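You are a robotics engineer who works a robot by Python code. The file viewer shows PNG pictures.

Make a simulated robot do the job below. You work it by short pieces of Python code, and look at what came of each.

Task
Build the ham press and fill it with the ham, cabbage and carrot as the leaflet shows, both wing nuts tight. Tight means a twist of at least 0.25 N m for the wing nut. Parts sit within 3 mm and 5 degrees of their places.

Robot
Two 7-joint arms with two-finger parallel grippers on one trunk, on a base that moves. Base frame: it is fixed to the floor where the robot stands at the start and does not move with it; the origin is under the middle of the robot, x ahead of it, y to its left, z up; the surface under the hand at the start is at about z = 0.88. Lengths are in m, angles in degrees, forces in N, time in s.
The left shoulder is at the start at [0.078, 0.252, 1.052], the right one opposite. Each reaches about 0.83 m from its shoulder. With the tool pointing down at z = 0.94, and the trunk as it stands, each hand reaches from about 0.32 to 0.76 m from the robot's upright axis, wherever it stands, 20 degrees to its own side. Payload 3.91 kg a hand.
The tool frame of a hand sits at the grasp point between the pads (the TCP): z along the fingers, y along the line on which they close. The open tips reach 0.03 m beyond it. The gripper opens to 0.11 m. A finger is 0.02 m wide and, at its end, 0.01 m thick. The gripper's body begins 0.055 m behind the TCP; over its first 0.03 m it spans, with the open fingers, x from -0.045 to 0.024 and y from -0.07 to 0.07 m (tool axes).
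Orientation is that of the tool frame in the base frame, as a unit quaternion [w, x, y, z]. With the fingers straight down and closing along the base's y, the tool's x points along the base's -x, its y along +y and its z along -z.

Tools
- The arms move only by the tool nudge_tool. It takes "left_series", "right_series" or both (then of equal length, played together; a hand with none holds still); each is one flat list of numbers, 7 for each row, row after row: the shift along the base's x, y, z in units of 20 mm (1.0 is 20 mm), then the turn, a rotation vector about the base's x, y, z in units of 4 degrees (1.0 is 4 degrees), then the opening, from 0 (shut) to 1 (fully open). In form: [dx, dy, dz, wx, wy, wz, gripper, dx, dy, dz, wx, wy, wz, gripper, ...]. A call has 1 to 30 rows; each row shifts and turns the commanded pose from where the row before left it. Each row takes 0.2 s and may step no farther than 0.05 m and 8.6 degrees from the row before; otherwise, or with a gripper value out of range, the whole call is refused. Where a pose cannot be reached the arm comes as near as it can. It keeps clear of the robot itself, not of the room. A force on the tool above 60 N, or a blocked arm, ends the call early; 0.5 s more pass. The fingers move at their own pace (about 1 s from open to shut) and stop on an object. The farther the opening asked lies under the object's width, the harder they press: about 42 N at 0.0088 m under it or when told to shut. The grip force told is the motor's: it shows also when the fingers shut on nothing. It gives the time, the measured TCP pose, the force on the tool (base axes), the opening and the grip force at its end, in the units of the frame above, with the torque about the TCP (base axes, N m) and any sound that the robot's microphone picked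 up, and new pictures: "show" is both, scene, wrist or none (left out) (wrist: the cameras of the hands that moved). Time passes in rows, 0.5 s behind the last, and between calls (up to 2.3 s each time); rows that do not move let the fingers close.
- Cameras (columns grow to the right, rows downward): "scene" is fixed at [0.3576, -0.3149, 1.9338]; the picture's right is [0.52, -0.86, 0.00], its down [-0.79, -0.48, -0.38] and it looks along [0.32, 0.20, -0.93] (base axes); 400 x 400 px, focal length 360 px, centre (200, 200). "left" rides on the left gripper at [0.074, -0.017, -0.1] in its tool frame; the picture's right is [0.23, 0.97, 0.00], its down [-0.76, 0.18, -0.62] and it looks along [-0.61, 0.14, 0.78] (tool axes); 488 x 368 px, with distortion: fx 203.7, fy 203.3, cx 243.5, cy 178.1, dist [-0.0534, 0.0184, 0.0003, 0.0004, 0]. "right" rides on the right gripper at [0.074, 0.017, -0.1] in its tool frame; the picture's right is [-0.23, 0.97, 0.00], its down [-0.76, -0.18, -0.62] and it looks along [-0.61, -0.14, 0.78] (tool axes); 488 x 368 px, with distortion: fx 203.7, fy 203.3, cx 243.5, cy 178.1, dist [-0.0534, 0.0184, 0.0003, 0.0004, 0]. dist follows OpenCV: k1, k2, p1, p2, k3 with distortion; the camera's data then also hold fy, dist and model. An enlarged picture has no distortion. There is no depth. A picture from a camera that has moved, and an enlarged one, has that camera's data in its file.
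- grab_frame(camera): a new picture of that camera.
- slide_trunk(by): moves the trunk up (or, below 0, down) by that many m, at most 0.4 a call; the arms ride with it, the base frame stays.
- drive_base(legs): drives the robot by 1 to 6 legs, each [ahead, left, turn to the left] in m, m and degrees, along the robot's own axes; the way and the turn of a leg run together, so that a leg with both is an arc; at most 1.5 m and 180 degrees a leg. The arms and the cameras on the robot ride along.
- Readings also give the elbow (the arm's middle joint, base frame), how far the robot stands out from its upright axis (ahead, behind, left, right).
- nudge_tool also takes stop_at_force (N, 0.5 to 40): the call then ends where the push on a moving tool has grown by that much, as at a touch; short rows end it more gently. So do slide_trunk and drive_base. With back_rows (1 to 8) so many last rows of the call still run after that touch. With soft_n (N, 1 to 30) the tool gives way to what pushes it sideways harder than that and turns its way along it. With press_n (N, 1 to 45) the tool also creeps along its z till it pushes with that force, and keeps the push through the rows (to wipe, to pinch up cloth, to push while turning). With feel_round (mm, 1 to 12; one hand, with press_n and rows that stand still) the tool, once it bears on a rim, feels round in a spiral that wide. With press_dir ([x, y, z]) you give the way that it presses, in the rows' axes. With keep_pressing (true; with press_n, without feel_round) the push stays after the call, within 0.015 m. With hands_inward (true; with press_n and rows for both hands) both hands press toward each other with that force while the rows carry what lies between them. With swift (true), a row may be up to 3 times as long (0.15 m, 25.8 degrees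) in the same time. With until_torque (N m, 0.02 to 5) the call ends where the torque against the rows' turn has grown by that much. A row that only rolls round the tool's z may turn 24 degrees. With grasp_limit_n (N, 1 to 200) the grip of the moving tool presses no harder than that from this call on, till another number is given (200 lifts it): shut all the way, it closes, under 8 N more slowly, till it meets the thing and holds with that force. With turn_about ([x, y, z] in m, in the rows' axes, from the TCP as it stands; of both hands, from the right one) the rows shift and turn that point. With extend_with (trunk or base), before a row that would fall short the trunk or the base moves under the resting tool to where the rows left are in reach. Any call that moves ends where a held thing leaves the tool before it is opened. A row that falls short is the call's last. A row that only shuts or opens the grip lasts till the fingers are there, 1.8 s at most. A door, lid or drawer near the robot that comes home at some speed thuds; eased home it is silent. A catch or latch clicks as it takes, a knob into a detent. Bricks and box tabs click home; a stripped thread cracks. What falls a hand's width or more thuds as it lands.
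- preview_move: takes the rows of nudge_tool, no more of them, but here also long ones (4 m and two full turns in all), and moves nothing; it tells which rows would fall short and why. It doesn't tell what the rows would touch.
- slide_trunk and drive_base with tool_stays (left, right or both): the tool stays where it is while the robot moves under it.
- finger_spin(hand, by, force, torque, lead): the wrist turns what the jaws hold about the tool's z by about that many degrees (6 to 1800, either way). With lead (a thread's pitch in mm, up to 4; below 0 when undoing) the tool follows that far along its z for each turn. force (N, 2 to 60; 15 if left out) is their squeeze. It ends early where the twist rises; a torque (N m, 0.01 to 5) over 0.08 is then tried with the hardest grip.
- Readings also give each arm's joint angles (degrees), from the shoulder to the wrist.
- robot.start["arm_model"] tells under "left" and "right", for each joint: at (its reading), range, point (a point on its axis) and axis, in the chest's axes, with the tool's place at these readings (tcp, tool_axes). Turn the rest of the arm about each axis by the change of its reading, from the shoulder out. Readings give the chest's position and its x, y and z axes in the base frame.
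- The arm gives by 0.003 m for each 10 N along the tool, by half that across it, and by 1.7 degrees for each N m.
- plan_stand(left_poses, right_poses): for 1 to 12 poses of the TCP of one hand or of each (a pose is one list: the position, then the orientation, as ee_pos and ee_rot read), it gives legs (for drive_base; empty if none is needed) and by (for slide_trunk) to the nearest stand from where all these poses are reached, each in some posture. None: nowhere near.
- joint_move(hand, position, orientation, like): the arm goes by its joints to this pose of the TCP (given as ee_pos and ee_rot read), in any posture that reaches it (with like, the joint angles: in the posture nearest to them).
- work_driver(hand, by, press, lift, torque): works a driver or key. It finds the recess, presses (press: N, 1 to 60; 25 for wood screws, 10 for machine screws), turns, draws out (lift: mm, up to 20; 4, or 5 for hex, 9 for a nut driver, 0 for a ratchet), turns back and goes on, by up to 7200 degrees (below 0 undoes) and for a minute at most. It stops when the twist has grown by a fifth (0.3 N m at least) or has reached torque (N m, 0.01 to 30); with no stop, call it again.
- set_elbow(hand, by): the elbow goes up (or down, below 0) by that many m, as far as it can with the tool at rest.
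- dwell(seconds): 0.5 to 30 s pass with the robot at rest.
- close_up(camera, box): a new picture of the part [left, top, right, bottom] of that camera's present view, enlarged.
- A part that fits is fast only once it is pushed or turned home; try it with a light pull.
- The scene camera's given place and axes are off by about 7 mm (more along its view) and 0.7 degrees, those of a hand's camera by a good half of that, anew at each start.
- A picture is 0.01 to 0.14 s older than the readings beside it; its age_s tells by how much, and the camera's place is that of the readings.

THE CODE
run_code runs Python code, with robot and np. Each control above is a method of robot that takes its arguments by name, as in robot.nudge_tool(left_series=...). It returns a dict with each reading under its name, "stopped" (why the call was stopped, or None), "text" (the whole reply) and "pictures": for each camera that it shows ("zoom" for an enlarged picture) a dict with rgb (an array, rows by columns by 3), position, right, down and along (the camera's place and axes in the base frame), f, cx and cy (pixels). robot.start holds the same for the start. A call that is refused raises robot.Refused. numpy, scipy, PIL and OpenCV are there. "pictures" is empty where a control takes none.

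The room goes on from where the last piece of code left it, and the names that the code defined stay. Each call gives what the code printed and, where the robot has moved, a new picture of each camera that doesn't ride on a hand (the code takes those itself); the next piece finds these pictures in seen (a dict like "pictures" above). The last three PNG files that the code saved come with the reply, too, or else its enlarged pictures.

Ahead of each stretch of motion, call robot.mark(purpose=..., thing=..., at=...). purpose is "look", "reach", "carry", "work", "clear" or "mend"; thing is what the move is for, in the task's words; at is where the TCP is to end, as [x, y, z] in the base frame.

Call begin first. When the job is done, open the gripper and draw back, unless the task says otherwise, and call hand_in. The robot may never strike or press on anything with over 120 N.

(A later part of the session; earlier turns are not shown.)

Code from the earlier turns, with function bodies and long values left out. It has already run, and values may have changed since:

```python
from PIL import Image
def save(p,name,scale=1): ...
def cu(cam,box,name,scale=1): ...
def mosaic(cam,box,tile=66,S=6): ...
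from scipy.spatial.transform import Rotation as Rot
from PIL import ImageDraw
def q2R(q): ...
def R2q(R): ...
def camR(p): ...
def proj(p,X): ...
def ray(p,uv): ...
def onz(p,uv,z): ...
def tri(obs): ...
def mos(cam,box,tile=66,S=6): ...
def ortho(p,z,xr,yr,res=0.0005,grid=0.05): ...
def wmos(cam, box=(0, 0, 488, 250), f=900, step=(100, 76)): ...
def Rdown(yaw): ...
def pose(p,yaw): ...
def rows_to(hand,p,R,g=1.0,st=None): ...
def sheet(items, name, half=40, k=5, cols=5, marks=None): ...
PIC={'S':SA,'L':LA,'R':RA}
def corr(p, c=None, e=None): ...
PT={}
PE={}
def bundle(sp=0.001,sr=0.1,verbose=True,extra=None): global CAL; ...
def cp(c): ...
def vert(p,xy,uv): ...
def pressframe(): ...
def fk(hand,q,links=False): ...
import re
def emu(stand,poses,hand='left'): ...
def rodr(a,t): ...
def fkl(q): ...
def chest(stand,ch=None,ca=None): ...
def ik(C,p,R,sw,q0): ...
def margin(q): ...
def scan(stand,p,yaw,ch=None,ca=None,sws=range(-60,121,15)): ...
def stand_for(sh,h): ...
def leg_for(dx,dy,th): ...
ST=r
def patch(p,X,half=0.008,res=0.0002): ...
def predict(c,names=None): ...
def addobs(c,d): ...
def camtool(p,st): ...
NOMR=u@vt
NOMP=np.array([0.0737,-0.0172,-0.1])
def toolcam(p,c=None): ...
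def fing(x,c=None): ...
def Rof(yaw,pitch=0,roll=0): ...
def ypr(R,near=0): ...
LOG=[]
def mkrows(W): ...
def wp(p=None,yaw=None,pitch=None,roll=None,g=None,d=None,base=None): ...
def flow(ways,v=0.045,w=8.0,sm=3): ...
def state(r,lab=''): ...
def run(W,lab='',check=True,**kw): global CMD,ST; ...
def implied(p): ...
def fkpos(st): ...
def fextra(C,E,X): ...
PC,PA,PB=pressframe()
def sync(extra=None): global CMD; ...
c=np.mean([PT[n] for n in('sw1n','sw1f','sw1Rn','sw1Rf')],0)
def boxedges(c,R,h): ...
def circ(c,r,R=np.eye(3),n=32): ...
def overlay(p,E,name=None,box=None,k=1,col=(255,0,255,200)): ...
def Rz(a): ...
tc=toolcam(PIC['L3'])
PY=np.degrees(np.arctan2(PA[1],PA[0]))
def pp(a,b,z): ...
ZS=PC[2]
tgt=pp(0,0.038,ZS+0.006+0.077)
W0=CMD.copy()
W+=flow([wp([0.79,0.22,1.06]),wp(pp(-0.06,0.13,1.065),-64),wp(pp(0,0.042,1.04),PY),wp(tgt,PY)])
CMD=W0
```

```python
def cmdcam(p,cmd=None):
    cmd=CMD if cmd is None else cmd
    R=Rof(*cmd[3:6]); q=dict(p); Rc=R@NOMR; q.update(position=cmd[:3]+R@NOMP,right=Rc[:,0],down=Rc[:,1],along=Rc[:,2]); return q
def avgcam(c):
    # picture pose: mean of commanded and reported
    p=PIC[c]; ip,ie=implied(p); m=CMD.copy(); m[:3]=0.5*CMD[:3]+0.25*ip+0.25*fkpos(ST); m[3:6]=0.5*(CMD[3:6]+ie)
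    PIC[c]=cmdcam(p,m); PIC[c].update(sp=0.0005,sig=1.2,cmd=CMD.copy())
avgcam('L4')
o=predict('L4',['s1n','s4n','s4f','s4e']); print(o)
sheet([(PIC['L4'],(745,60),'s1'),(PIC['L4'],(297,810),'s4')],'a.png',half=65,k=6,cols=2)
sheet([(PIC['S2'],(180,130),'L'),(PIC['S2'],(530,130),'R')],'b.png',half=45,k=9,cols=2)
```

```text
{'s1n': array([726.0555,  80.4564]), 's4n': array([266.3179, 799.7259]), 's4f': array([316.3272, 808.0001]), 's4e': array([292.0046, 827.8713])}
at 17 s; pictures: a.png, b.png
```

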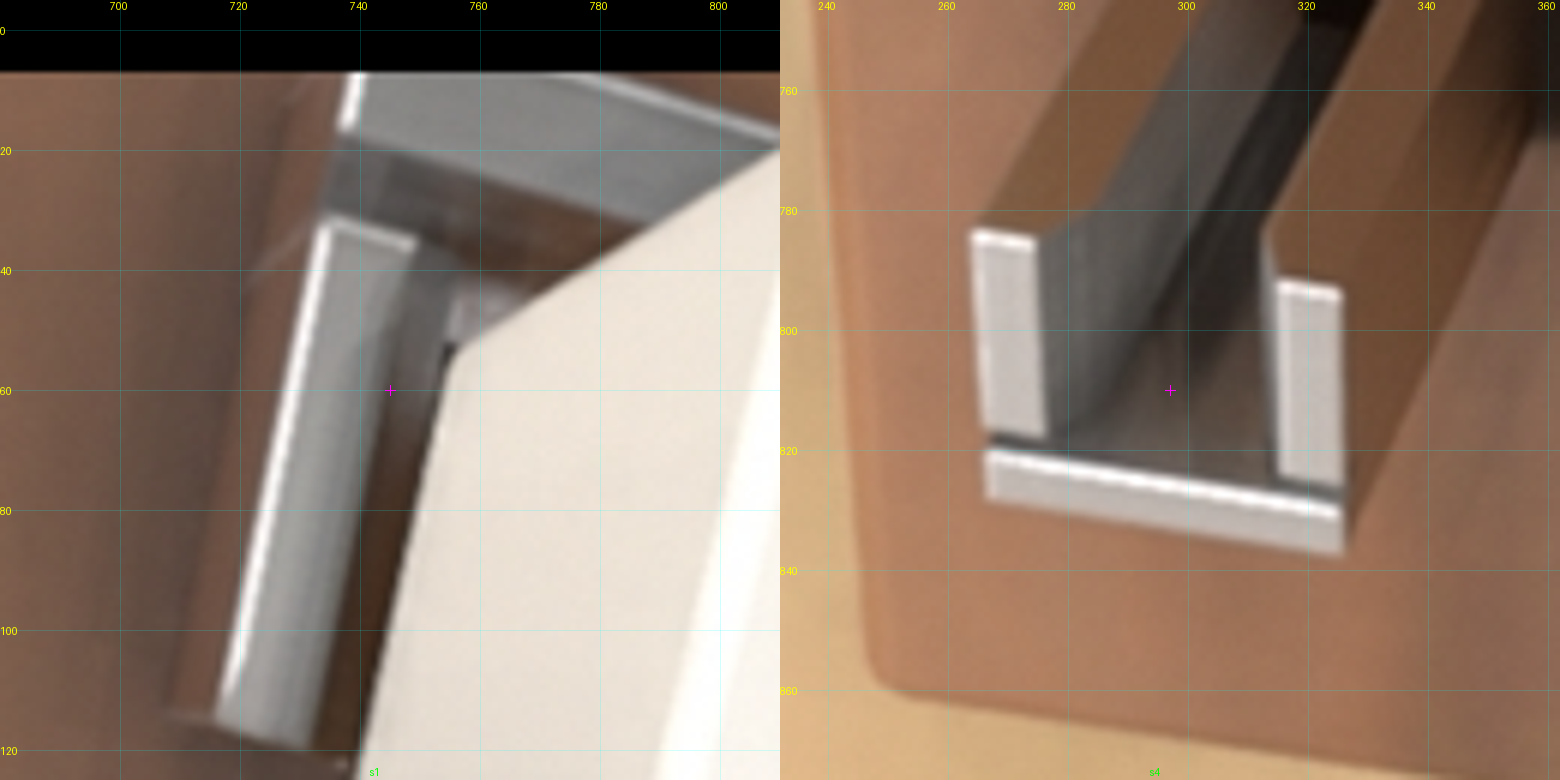

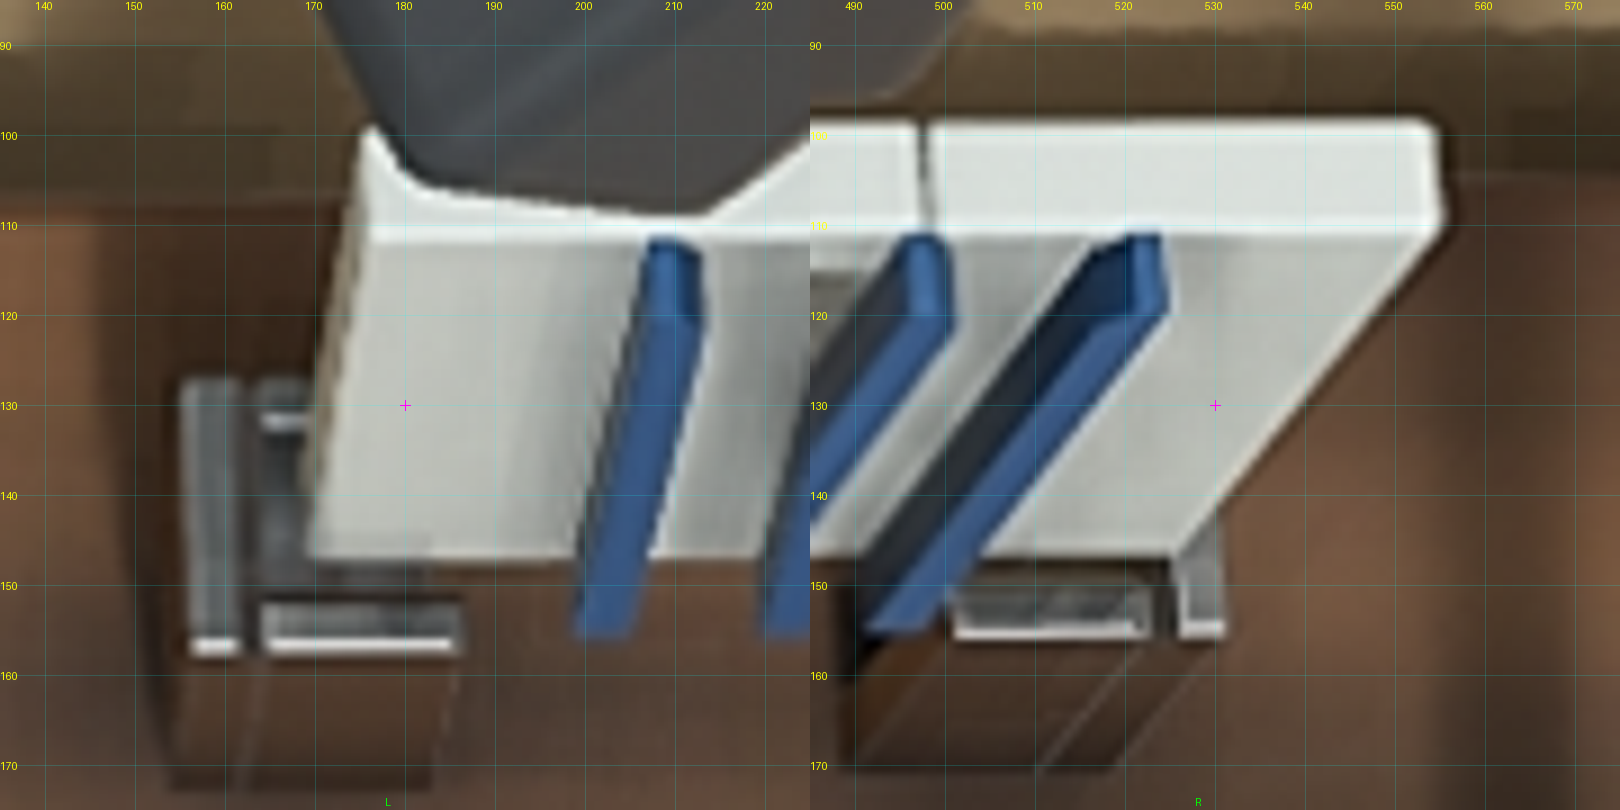

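```python
addobs('L4',dict(s1n=(732.5,74.8),s4n=(270.3,800.5),s4f=(320.3,809),s4e=(296,828.3)))
bundle(sp=0.001,extra=fextra)
def upd():
    global PC,PA,PB,PY,ZS
    PC,PA,PB=pressframe(); PY=np.degrees(np.arctan2(PA[1],PA[0])); ZS=PC[2]; print('press',PC,PY)
upd()
def inp(X): return np.round(np.array([(X-PC)@PA,(X-PC)@PB,X[2]])*1000,1)
S2c=cp('S2')
for uv,z in [((169,147.2),CMD[2]-0.077),((525.7,146.8),CMD[2]-0.077),((175.3,111.7),CMD[2]-0.012),((556,111.2),CMD[2]-0.012),((175,98.5),CMD[2]-0.012),((555,98),CMD[2]-0.012)]: print(inp(onz(S2c,uv,z)))
print('tcp cmd',inp(CMD[:3]),CMD[3]-PY)
ip,ie=implied(corr(PIC['L4'],np.zeros(6),PE['L4'])); print('tcp by hand cam',inp(ip),ie[0]-PY)
for n in ['s1e','s1f','s1n','s3e','s3f','s3n','rod1t','rod2t']: print(n,inp(PT[n]))
```

```text
scene [  1.7   2.1 -10. ] [-0.3   0.27  0.45]
left [ 1.6 -1.   1.2] [ 0.2  -0.07  0.35]
right [ 2.3 -0.7  1.5] [-0.03 -0.11 -0.13]
L rms 0.22 worst wash2 0.4 (array([-0.5, -0.5,  0.3]), array([-0.02,  0.03,  0.02]))
L1 rms 0.31 worst knob 1.0 (array([1. , 1. , 0.1]), array([ 0.03, -0.04, -0.01]))
L2 rms 0.21 worst sw1Rn 0.3 (array([-0.3,  0.2,  0.3]), array([0.  , 0.01, 0.01]))
L4 rms 0.30 worst s4f 0.4 (array([-0.1, -0.2, -0.1]), array([-0.01,  0.01, -0.06]))
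R rms 0.42 worst knob 1.7 (array([ 0.1,  0.2, -0.2]), array([-0.02,  0.  ,  0.  ]))
S rms 0.29 worst knob 0.8 
press [ 0.6119 -0.3256  0.9332] -59.08272647733335
[-83.4  34.2 938.5]
[ 85.8  33.5 938.5]
[ -83.8   34.  1003.5]
[  86.3   33.3 1003.5]
[ -83.7   40.1 1003.5]
[  86.4   39.4 1003.5]
tcp cmd [   0.3   37.3 1015.5] -0.05722229631653164
tcp by hand cam [   0.5   36.9 1015.3] -0.1857763969994295
s1e [-88.1  37.9 933.3]
s1f [-80.1  44.  933.2]
s1n [-80.2  31.9 933.2]
s3e [ 88.1  38.  933.2]
s3f [ 80.2  44.1 933.2]
s3n [ 80.2  31.8 933.2]
rod1t [-109.6    0.5 1023.7]
rod2t [ 110.2    0.3 1023.7]
at 17 s; pictures: none, as the robot has not moved
```

```python
def line(a,b,step):
    n=max(1,int(np.ceil(max(np.linalg.norm(b[:3]-a[:3])/step,np.linalg.norm(b[3:6]-a[3:6])/6)))); return [a+(b-a)*(i+1)/n for i in range(n)]
def seq(*parts):
    W=[];a=CMD
    for b,step in parts: W+=line(a,b,step);a=b
    return W
w1=wp(d=-0.0011*PA+0.0012*PB+[0,0,-0.002],yaw=CMD[3]+0.2)
def atz(w,z,**k): w=wp(base=w,**k); w[2]=z; return w
r=run(seq((w1,0.003),(atz(w1,1.005),0.002),(atz(w1,0.983),0.005),(atz(w1,0.976),0.001)),stop_at_force=5)
print(r['text'].split('\n')[0:2]); sync()
save(mos('scene',[190,225,310,300]),'a.png',2)
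```

```text
t 18.9 stop stopped in row 7 (left hand): the force on the tool changed by as much as was asked; the commanded pose now lies on the row's line, as far along as the tool got | pos [ 0.6436 -0.3058  1.0083] err mm [0. 0. 0.] ypr [-59.4  -0.5  -0.1] F [0.3, -2.0, 0.1] M [-0.16, -0.03, 0.01] w 0.0051 gf 38.9 q [107.7, 36.2, -81.7, 88.0, 86.3, -95.7, 33.4] elb [0.6237, 0.0058, 1.1682]
    {"left joints allow a turn about the tool's z of": [200.0, -140.0], 'stopped in row 7 (left hand)': "the force on the tool changed by as much as was asked; the commanded pose now lies on the row's line, as far along as the tool got"}
['clock: 18.9', 'left_ee_pos: [0.6436, -0.3058, 1.0083]']
  cam [ 0.3  0.4 -0.9] [ 0.04  0.2  -0.08] fk [-0.4  0.8  0.1] read [0. 0. 0.]
at 19 s; pictures: scene, a.png
```

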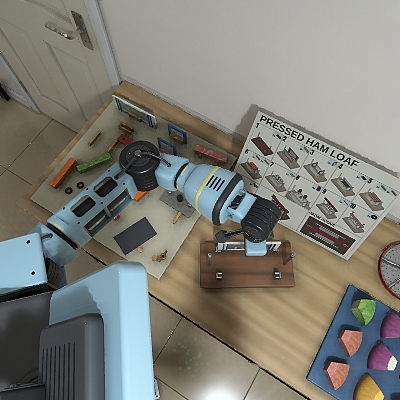

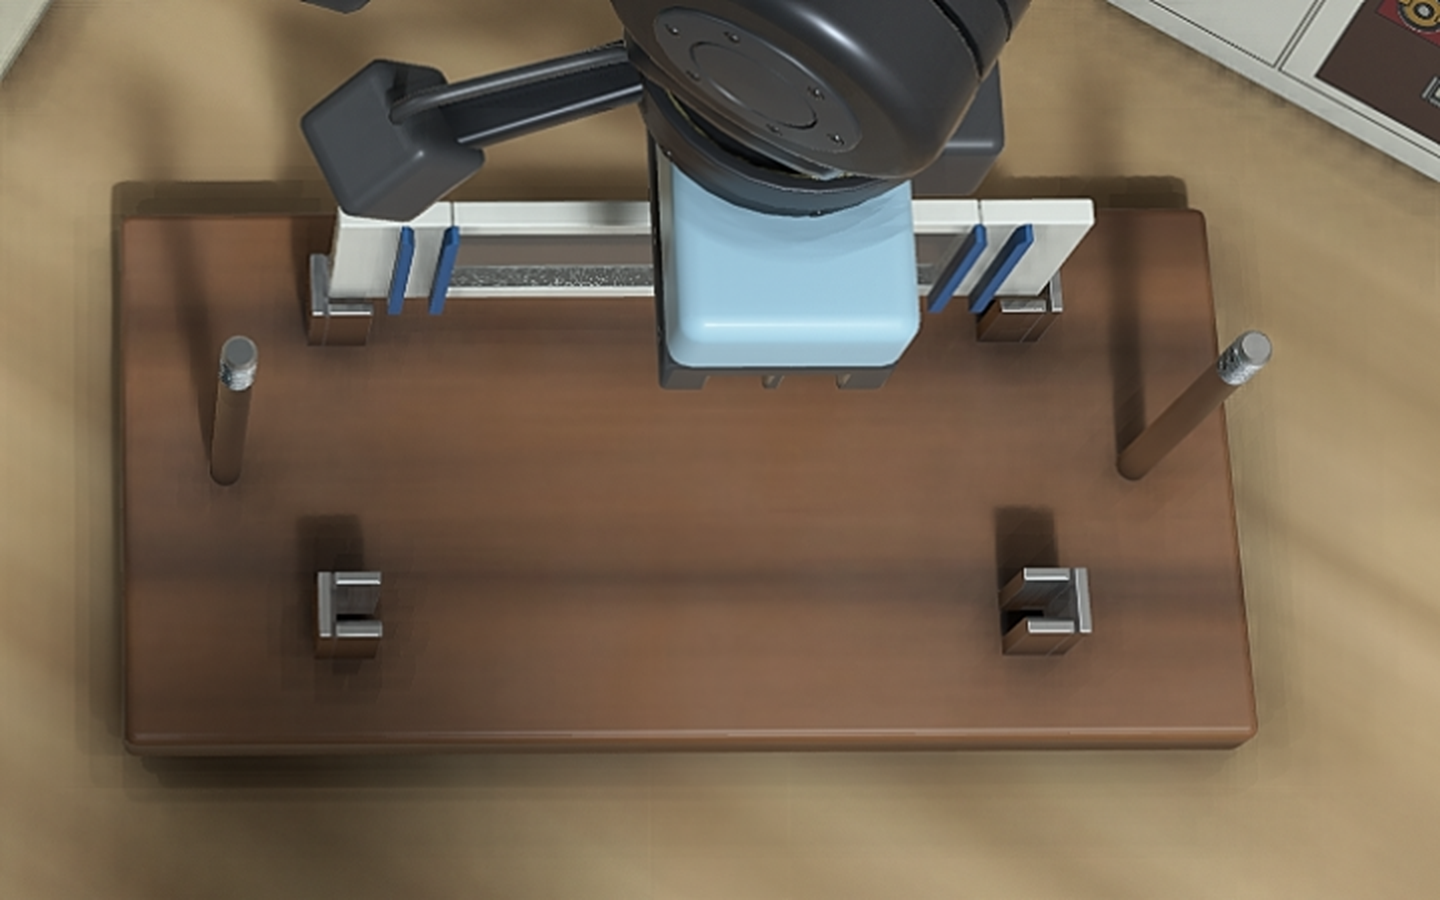

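```python
def run(W,lab='',check=True,**kw):
    global CMD,ST
    W=list(W)
    while W:
        part,W=W[:30],W[30:]
        rows=mkrows(part)
        if check:
            t=robot.preview_move(left_series=rows)['text']
            if 'every row' not in t: print('PREVIEW',t); raise RuntimeError('not in reach')
        r=robot.nudge_tool(left_series=rows,**kw); ST=r
        if r['stopped'] is None: CMD=part[-1].copy(); LOG.append((CMD.copy(),np.array(r['left_ee_pos']),ypr(q2R(r['left_ee_rot']),CMD[3])))
        else:
            meas=0.5*(np.array(r['left_ee_pos'])+fkpos(r))
            mm=re.search(r'row (\d+)',r['stopped'])
            if mm and "row's line" in r['stopped']:
                i=int(mm.group(1))-1; a=(part[i-1] if i>0 else CMD); b=part[i]; d=b[:3]-a[:3]
                t=(meas-a[:3])@d/max(d@d,1e-12); n=a+(b-a)*np.clip(t,0,1); n[:3]=a[:3]+d*t; n[6]=b[6]; CMD=n
            else: CMD=np.r_[meas,ypr(q2R(r['left_ee_rot']),CMD[3]),part[-1][6]]
            state(r,lab); return r
    state(r,lab); return r
def state(r,lab=''):
    p=np.array(r['left_ee_pos']);e=ypr(q2R(r['left_ee_rot']),CMD[3]);F=np.array(r.get('left_mean force',r['left_wrist_force']));M=np.array(r['left_moment'])
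    print(lab,'t',r['clock'],'| pos',p,'inpress',inp(0.5*(p+fkpos(r))),'err',np.round((0.5*(p+fkpos(r))-CMD[:3])*1000,1),'ypr',np.round(e,1),'F(a,b,z)',np.round([F@PA,F@PB,F[2]],1),'M',np.round([M@PA,M@PB,M[2]],2),'w',r['left_gripper_width'],'gf',r['left_grasp_force'],'q',np.round(r['left_joint angles']).astype(int).tolist(),'elbz',r['left_elbow'][2])
    if r['stopped']: print('   STOP',r['stopped'][:260])
    ex={k:v for k,v in r.items() if k not in robot.start and not k.startswith(('stopped','left joints','right','left_mean'))}
    if ex: print('   ',ex)
CMD=atz(w1,1.0081)
state(ST)
def scn(name,box=[190,225,310,300]):
    p=mos('scene',box); p['cam']='scene'; PIC[name]=p; return cp(name)
S3=scn('S3')
sheet([(PIC['S3'],(180,130),'L'),(PIC['S3'],(520,130),'R')],'b.png',half=45,k=9,cols=2)
z=robot.close_up(camera='left',box=[220,0,310,68])['pictures']['zoom']; save(z,'a.png',2)
```

```text
t 18.9 | pos [ 0.6436 -0.3058  1.0083] inpress [  -1.2   37.4 1008.3] err [-1.2 -0.3  0.2] ypr [-59.4  -0.5  -0.1] F(a,b,z) [ 1.9 -0.8  0.1] M [-0.06 -0.15  0.01] w 0.0051 gf 38.9 q [108, 36, -82, 88, 86, -96, 33] elbz 1.1682
   STOP stopped in row 7 (left hand): the force on the tool changed by as much as was asked; the commanded pose now lies on the row's line, as far along as the tool got
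at 19 s; pictures: b.png, a.png
```

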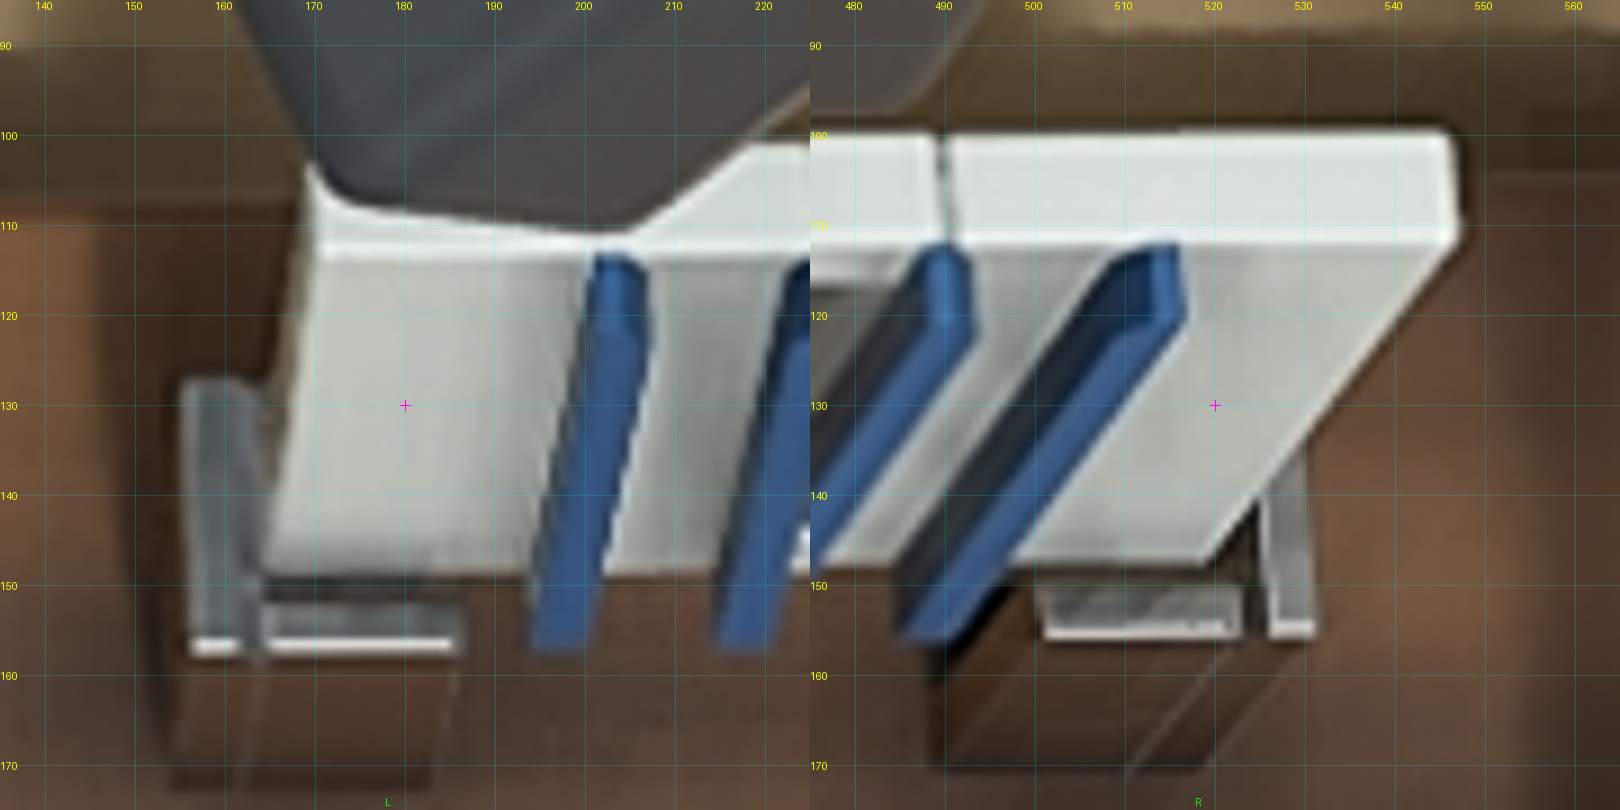

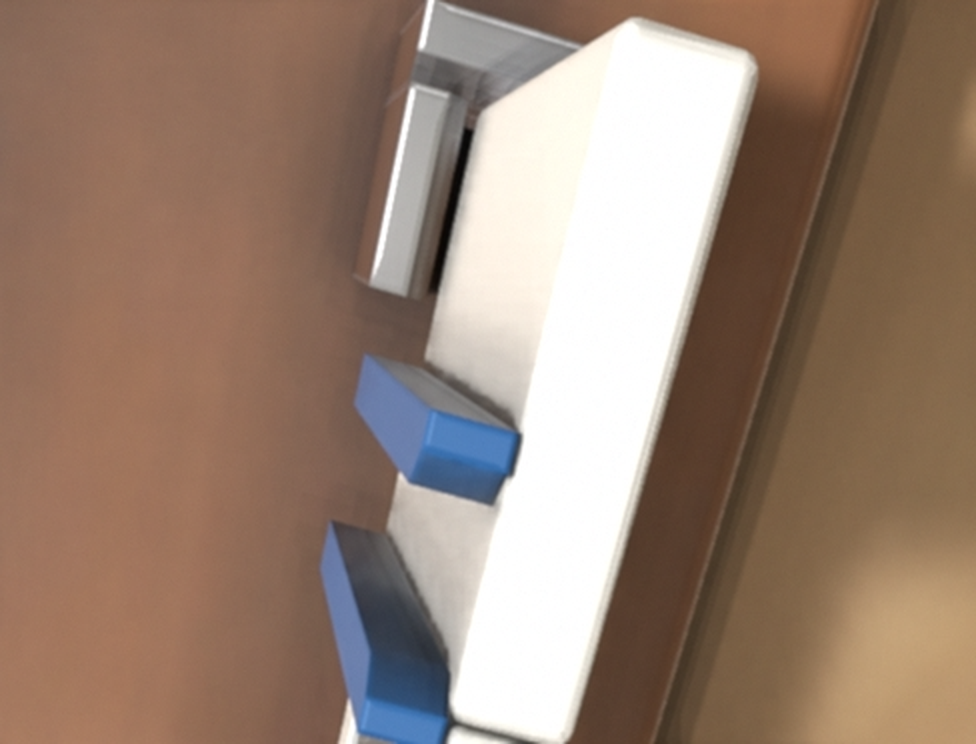

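```python
for uv,z in [((164,149),CMD[2]-0.077),((519,147.7),CMD[2]-0.077),((169.5,113.7),CMD[2]-0.012),((547.5,112),CMD[2]-0.012)]: print(inp(onz(S3,uv,z)))
w1=wp(d=0.0008*PA+0.0002*PB+[0,0,-0.0005])
r=run(seq((w1,0.003),(atz(w1,1.003),0.002),(atz(w1,0.983),0.004),(atz(w1,0.976),0.001)),stop_at_force=8)
save(scn('S3'),'a.png',2)
```

```text
[-85.4  35.2 931.1]
[ 84.2  34.9 931.1]
[-86.   35.1 996.1]
[ 84.2  35.  996.1]
 t 22.5 | pos [ 0.643  -0.3043  0.9784] inpress [ -1.6  37.8 979. ] err [-1.7  0.9  3. ] ypr [-59.2   0.   -0. ] F(a,b,z) [ 3.9 -0.5  4.4] M [0.01 0.26 0.  ] w 0.0051 gf 39.2 q [105, 36, -82, 88, 84, -93, 33] elbz 1.1562
at 23 s; pictures: scene, a.png
```

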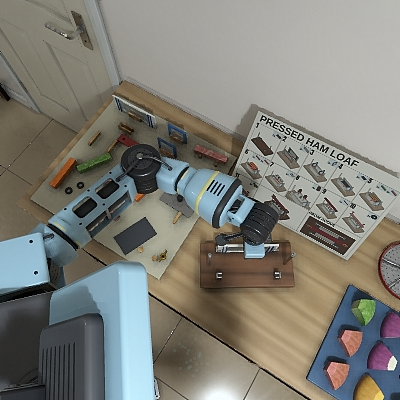

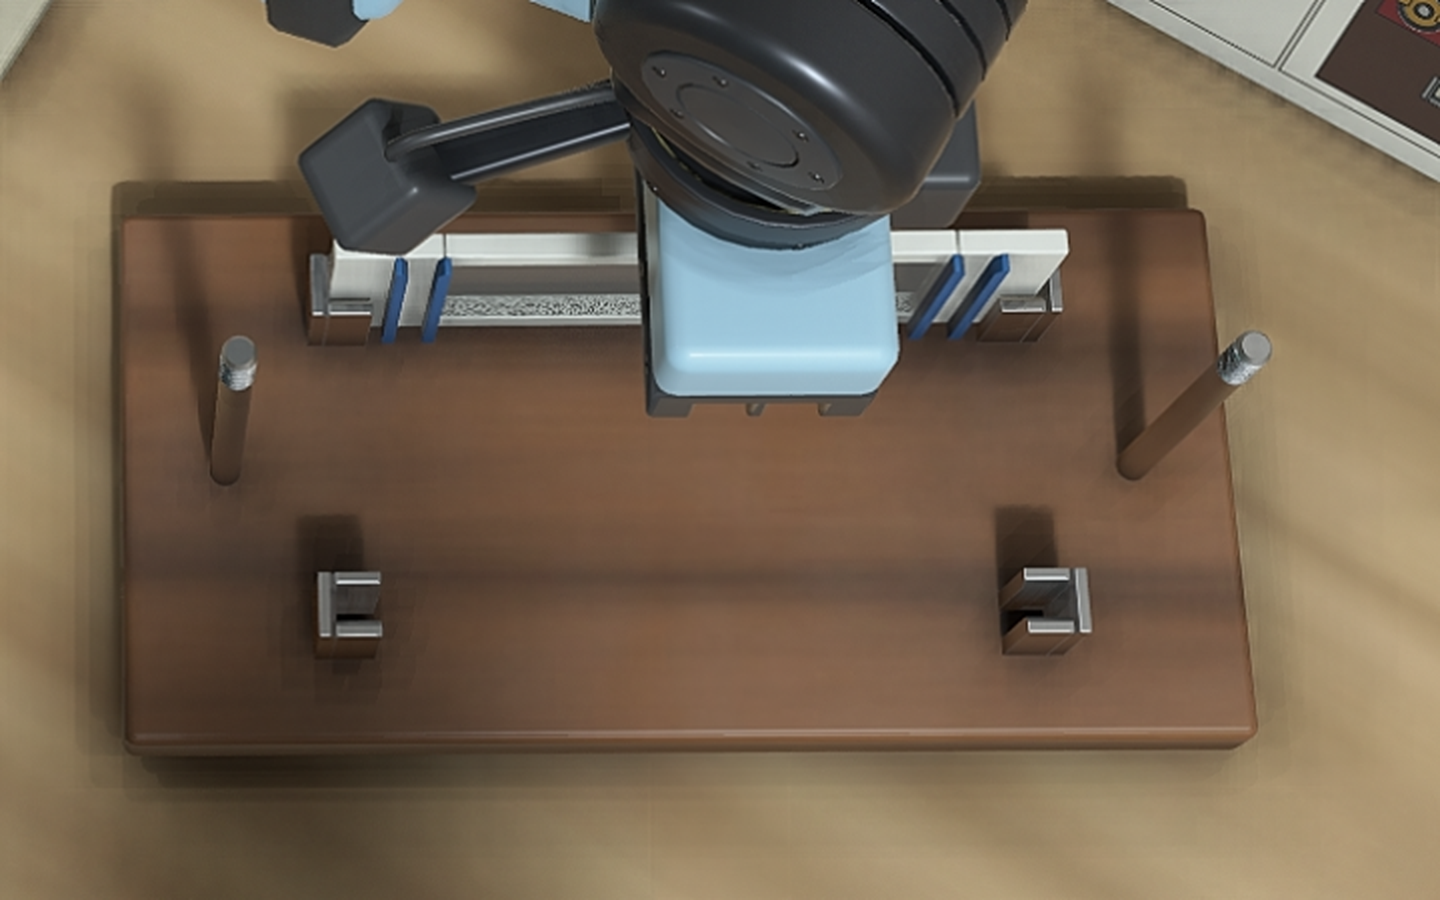

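```python
def cat(*fs):
    # chain several path makers, each starting where the last ended
    global CMD
    c0=CMD.copy(); W=[]
    try:
        for f in fs:
            w=f(); W+=w; CMD=w[-1].copy()
    finally: CMD=c0
    return W
robot.mark(purpose='clear',thing='side wall',at=[0.643,-0.305,1.02])
r=run([wp(g=0.2,d=[0,0,0.002])])
c=np.mean([PT[n] for n in('sw2n','sw2f','sw2Rn','sw2Rf')],0); print(c)
robot.mark(purpose='reach',thing='second side wall',at=[c[0],c[1],c[2]+0.012])
r=run(flow([atz(CMD,1.04),wp([0.72,-0.1,1.07],0,g=0.25),wp([c[0],c[1],1.02],89.3,g=0.27)])); sync()
PIC['L5']=wmos('left',(60,0,400,240)); save(PIC['L5'],'a.png')
save(scn('S4'),'b.png',2)
```

```text
t 23.8 | pos [ 0.6433 -0.3048  0.9771] inpress [ -1.3  37.7 977.8] err [-1.5  0.6 -0.2] ypr [-59.   0.  -0.] F(a,b,z) [-0.6  0.8  0.1] M [ 0.   -0.01 -0.04] w 0.0221 gf 0.2 q [105, 36, -82, 88, 84, -93, 33] elbz 1.1529
[0.8734 0.2412 0.9552]
 t 28.7 | pos [0.8725 0.2423 1.0176] inpress [-353.7  515.2 1017.7] err [-1.2  1.3 -2.3] ypr [89.4  0.  -0. ] F(a,b,z) [-0.3  0.5  0.4] M [0.02 0.02 0.01] w 0.0292 gf 0.1 q [101, 83, -73, 52, 84, -95, 99] elbz 1.181
  cam [-1.   0.5 -1.9] [ 0.01 -0.03 -0.12] fk [-1.6  1.6 -2.3] read [-0.9  1.1 -2.4]
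at 29 s; pictures: scene, a.png, b.png
```

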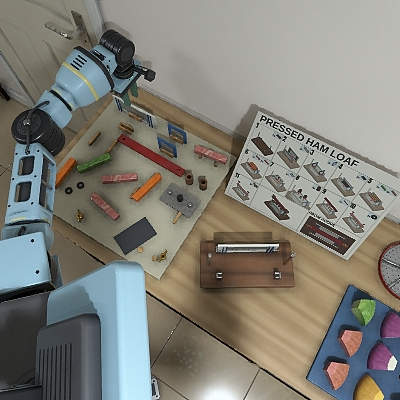

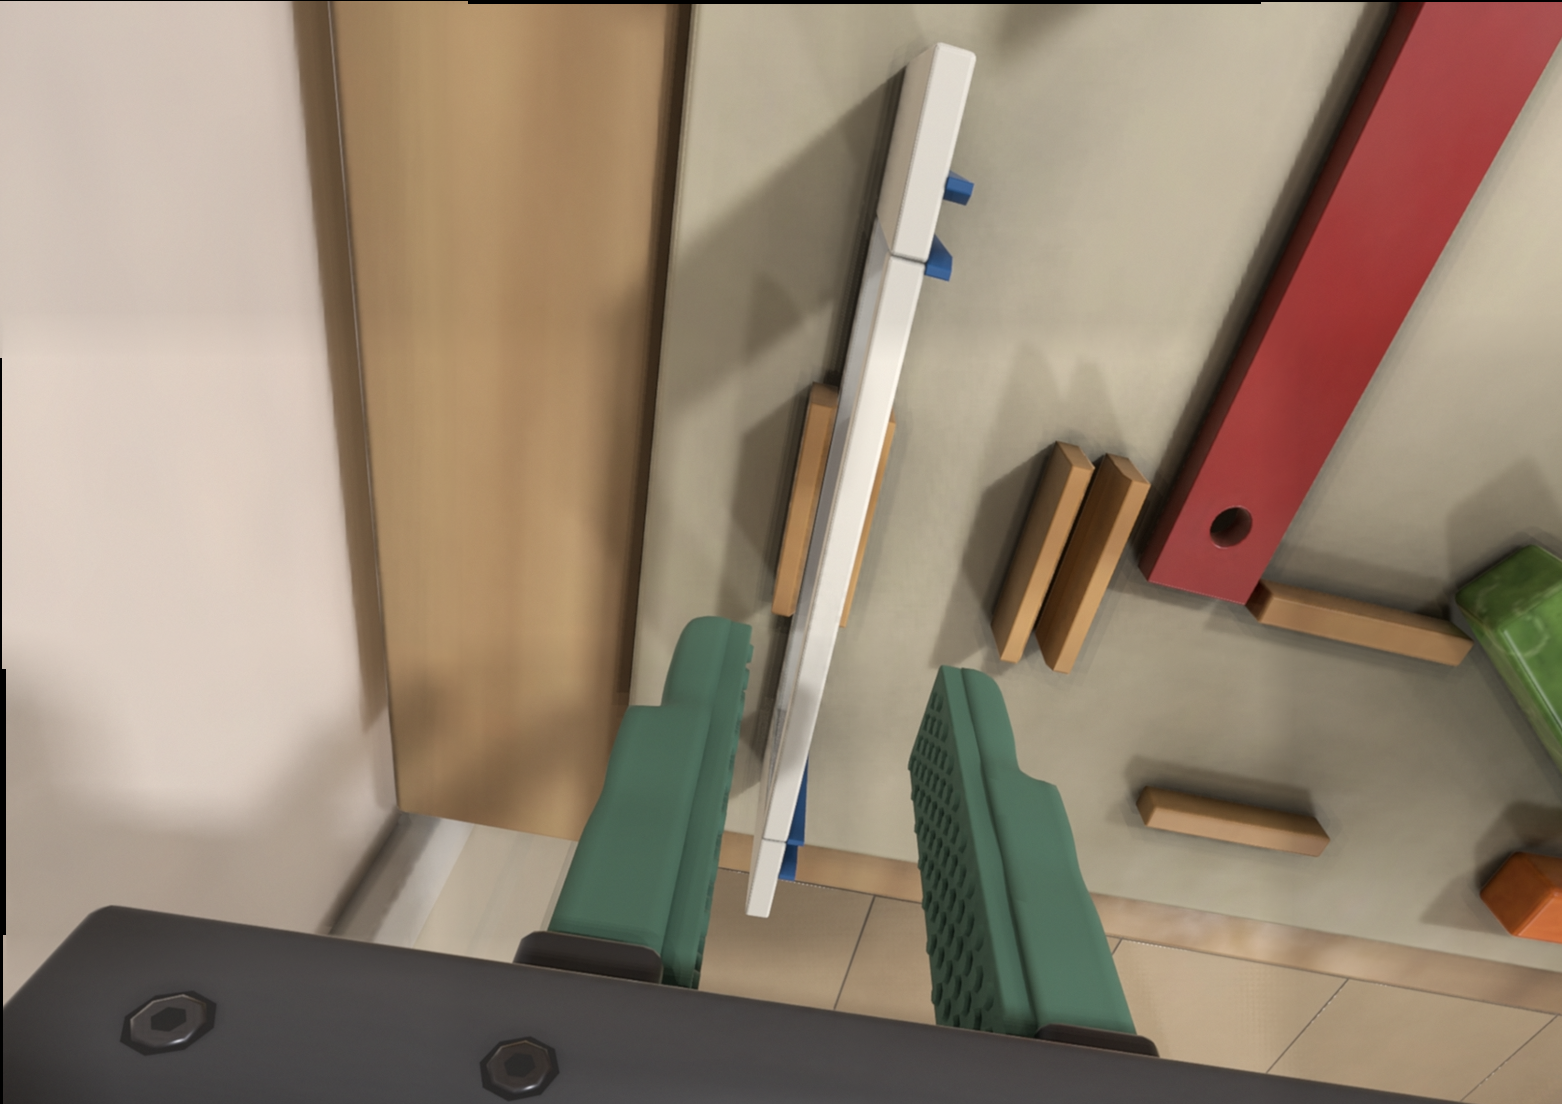

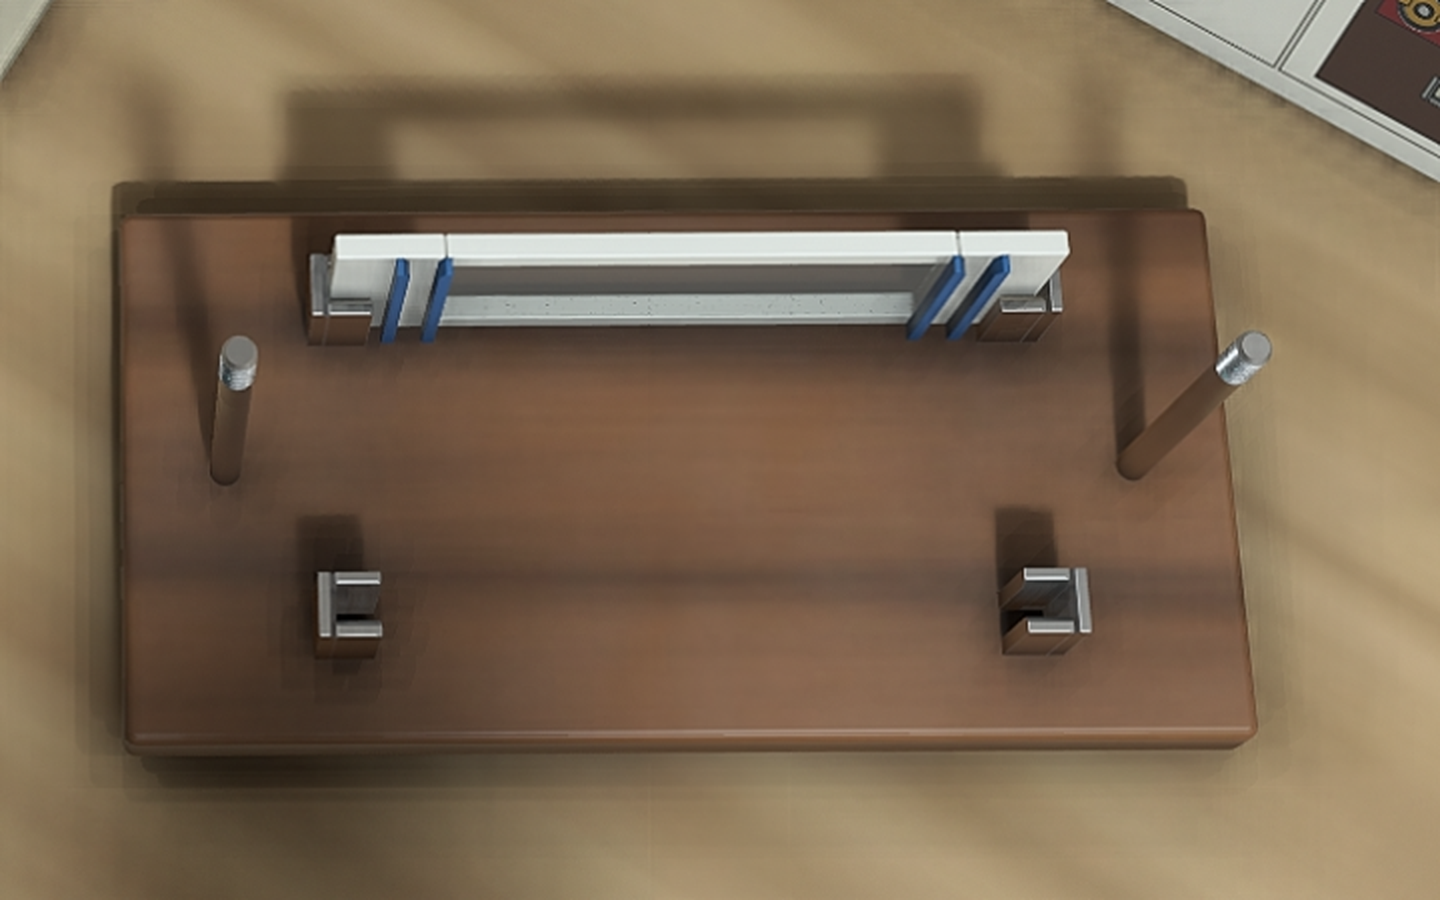

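```python
CMD[:3]+=[-0.0012,0.0009,-0.0016]
avgcam('L5'); P5=PIC['L5']
print({k:np.round(v,1).tolist() for k,v in predict('L5',['sw2f','sw2n','sw2Rf','sw2Rn','barL']).items()})
sheet([(P5,(958,50),'R'),(P5,(758,912),'L'),(P5,(1231,526),'barL')],'a.png',half=30,k=8,cols=4)
```

```text
{'sw2f': [747.9, 912.2], 'sw2n': [771.3, 915.2], 'sw2Rf': [943.0, 27.2], 'sw2Rn': [985.1, 36.6], 'barL': [1237.1, 522.0]}
at 29 s; pictures: a.png
```

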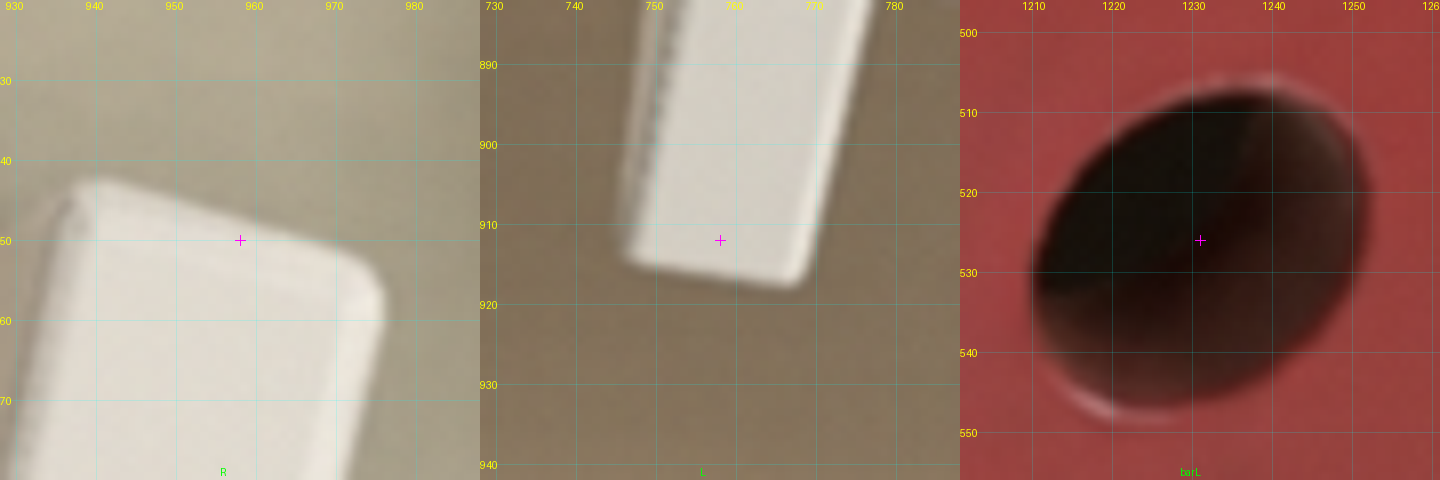

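```python
addobs('L5',dict(sw2Rf=(936.5,41.5),sw2Rn=(978.5,53),sw2f=(746.3,915),sw2n=(768.5,918.5),barL=(1231.2,526.8)))
bundle(sp=0.001,extra=fextra); upd()
c=np.mean([PT[n] for n in('sw2n','sw2f','sw2Rn','sw2Rf')],0); d=PT['sw2n']+PT['sw2f']-PT['sw2Rn']-PT['sw2Rf']; yw=np.degrees(np.arctan2(d[1],d[0])); print(c,yw,np.linalg.norm(d)/2)
```

```text
scene [  1.2   2.2 -10.7] [-0.28  0.28  0.42]
left [ 1.7 -1.1  0.7] [ 0.21 -0.03  0.35]
right [ 2.5 -0.8  1.2] [-0.02 -0.1  -0.14]
L rms 0.22 worst wash2 0.4 (array([-0.4, -0.2,  0.3]), array([-0.02,  0.02,  0.03]))
L1 rms 0.31 worst knob 0.9 (array([ 1.1,  0.9, -0. ]), array([ 0.01, -0.03, -0.01]))
L2 rms 0.23 worst sw1Rn 0.3 (array([-0.4,  0.7,  0. ]), array([0.02, 0.01, 0.02]))
L4 rms 0.34 worst s4f 0.4 (array([-0. , -0.2, -0.2]), array([-0.01,  0.  , -0.06]))
L5 rms 0.34 worst sw2f 0.5 (array([-0. , -0.1,  0.1]), array([-0.01,  0.02, -0.  ]))
R rms 0.42 worst knob 1.7 (array([ 0.1,  0.3, -0.2]), array([-0.02,  0.  ,  0.01]))
S rms 0.30 worst knob 0.9 
press [ 0.6119 -0.3252  0.9331] -59.063308893288735
[0.8735 0.2423 0.9551] 89.39745804800404 0.16945254173307328
at 29 s; pictures: none, as the robot has not moved
```

```python
r=run(flow([wp([c[0],c[1],0.995],yw),wp([c[0],c[1],c[2]+0.012],yw,g=0.2)],v=0.02))
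r=run([wp(g=0)],grasp_limit_n=35)
robot.mark(purpose='carry',thing='second side wall',at=[float(v) for v in pp(0,-0.038,0.979)])
tgt=pp(0,-0.038,ZS+0.005+0.077)
W=cat(lambda:flow([wp(d=[0,0,0.035])],v=0.018,sm=2),
      lambda:flow([wp([0.84,0.22,1.065],80),wp(pp(-0.02,0.14,1.07),PY+8),wp(pp(0,0.06,1.07),PY),wp(pp(0,-0.036,1.068),PY),wp(pp(0,-0.038,1.04),PY),wp(tgt,PY)]))
print(len(W))
r=run(W[:4]) if False else None
k=len(W)-30 if len(W)>30 else 0
if k: run(W[:max(k,3)]); W=W[max(k,3):]
r=run(W); sync()
PIC['L6']=wmos('left',(160,0,440,240)); avgcam('L6'); save(PIC['L6'],'a.png')
S5=scn('S5'); save(S5,'b.png',2)
```

```text
t 30.2 | pos [0.8753 0.2427 0.9683] inpress [-352.6  517.5  967.9] err [1.1 1.  0.9] ypr [89.4 -0.1 -0.1] F(a,b,z) [ 0.  -0.9 -0.1] M [ 0.03 -0.05  0.  ] w 0.0227 gf 0.0 q [94, 83, -75, 50, 90, -87, 98] elbz 1.177
 t 31.1 | pos [0.8753 0.2425 0.9682] inpress [-352.6  517.4  967.9] err [1.1 0.9 0.8] ypr [89.4 -0.1 -0.1] F(a,b,z) [-0.2  0.2  0.1] M [ 0.01  0.01 -0.03] w 0.005 gf 40.6 q [94, 83, -75, 50, 90, -87, 98] elbz 1.177
29
 t 37.4 | pos [ 0.5803 -0.3434  1.0171] inpress [  -1.1  -36.7 1017.2] err [0.6 1.6 2.1] ypr [-59.1  -0.3  -0. ] F(a,b,z) [-0.1  0.8 -0.1] M [ 0.    0.02 -0.01] w 0.005 gf 40.5 q [106, 28, -80, 90, 86, -98, 43] elbz 1.1631
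  cam [0.7 0.6 3.9] [-0.11 -0.13 -0.08] fk [0.2 1.8 2.2] read [0.9 1.4 2. ]
at 37 s; pictures: scene, a.png, b.png
```

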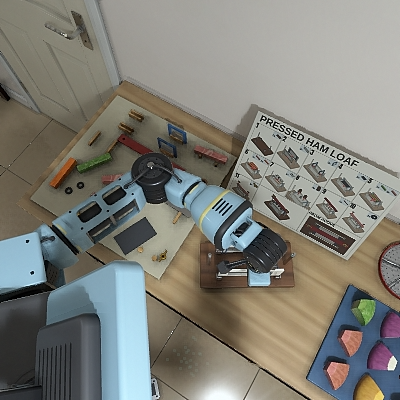

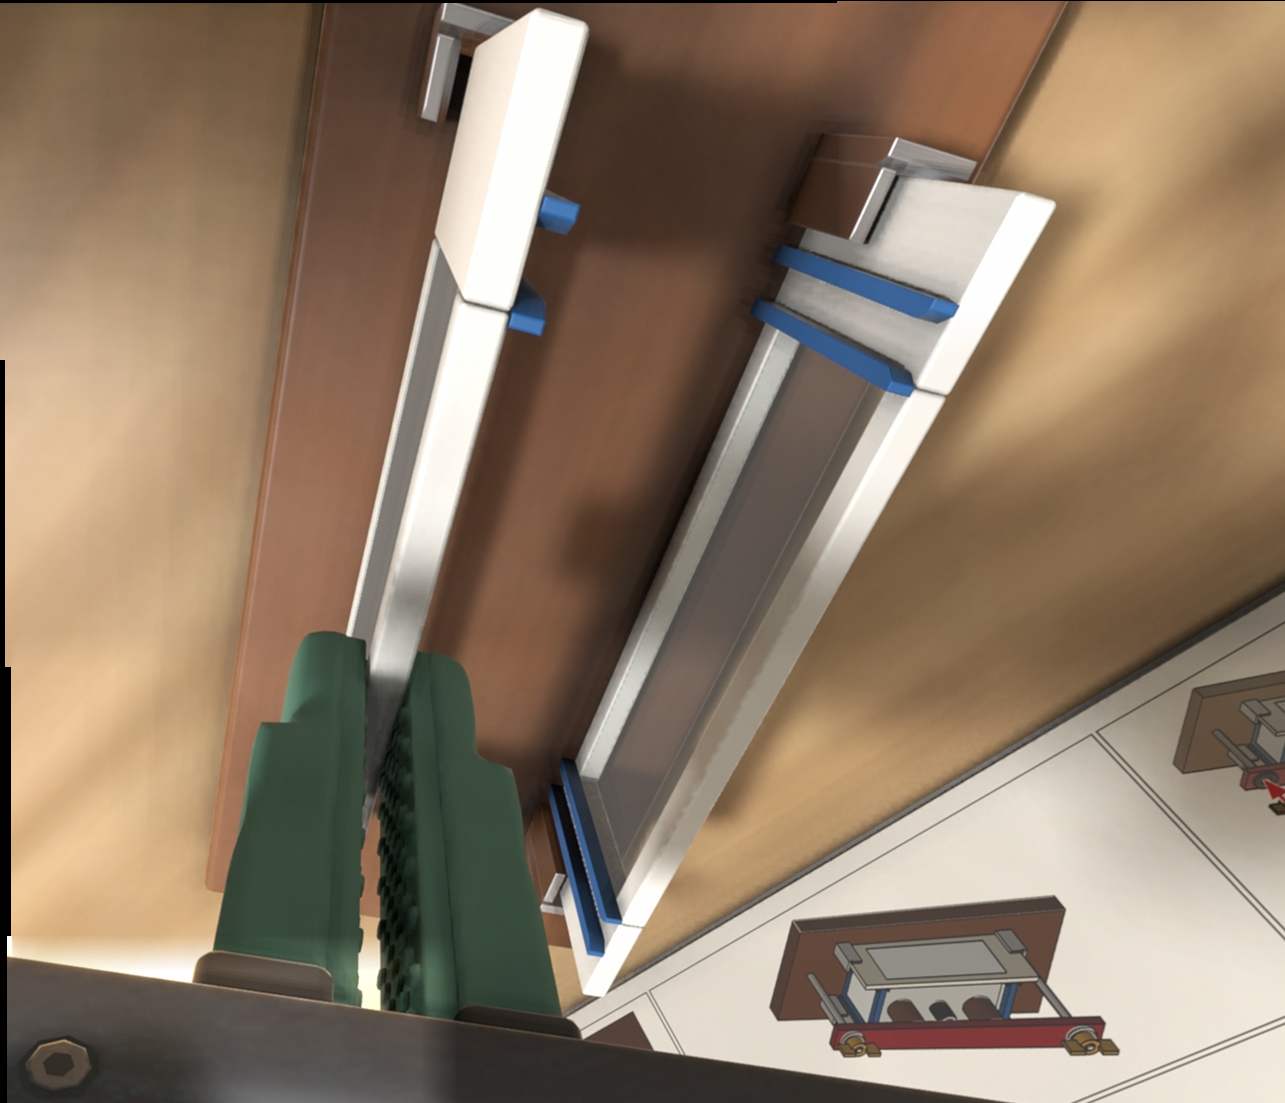

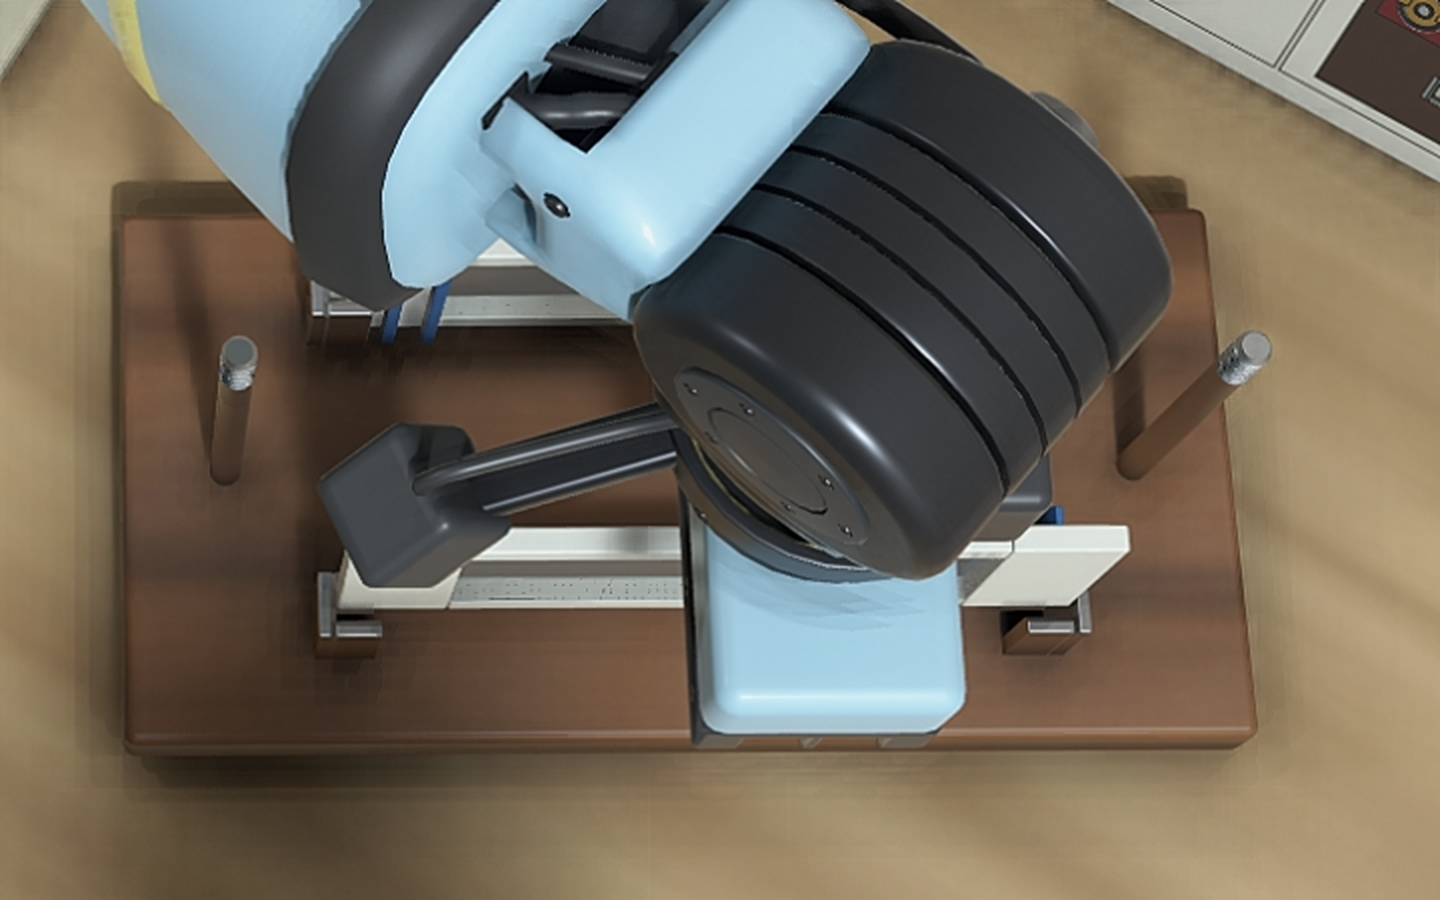

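```python
sheet([(PIC['S5'],(180,295),'L'),(PIC['S5'],(540,290),'R')],'b.png',half=40,k=10,cols=2)
P6=PIC['L6']
sheet([(P6,(455,65),'s2'),(P6,(560,30),'top'),(P6,(900,190),'s1')],'a.png',half=65,k=4,cols=3)
print(predict('L6',['s2n','s1n','s1e']))
```

```text
{'s2n': array([443.4182,  81.8489]), 's1n': array([879.8994, 209.7633]), 's1e': array([940.0699, 163.2899])}
at 37 s; pictures: b.png, a.png
```

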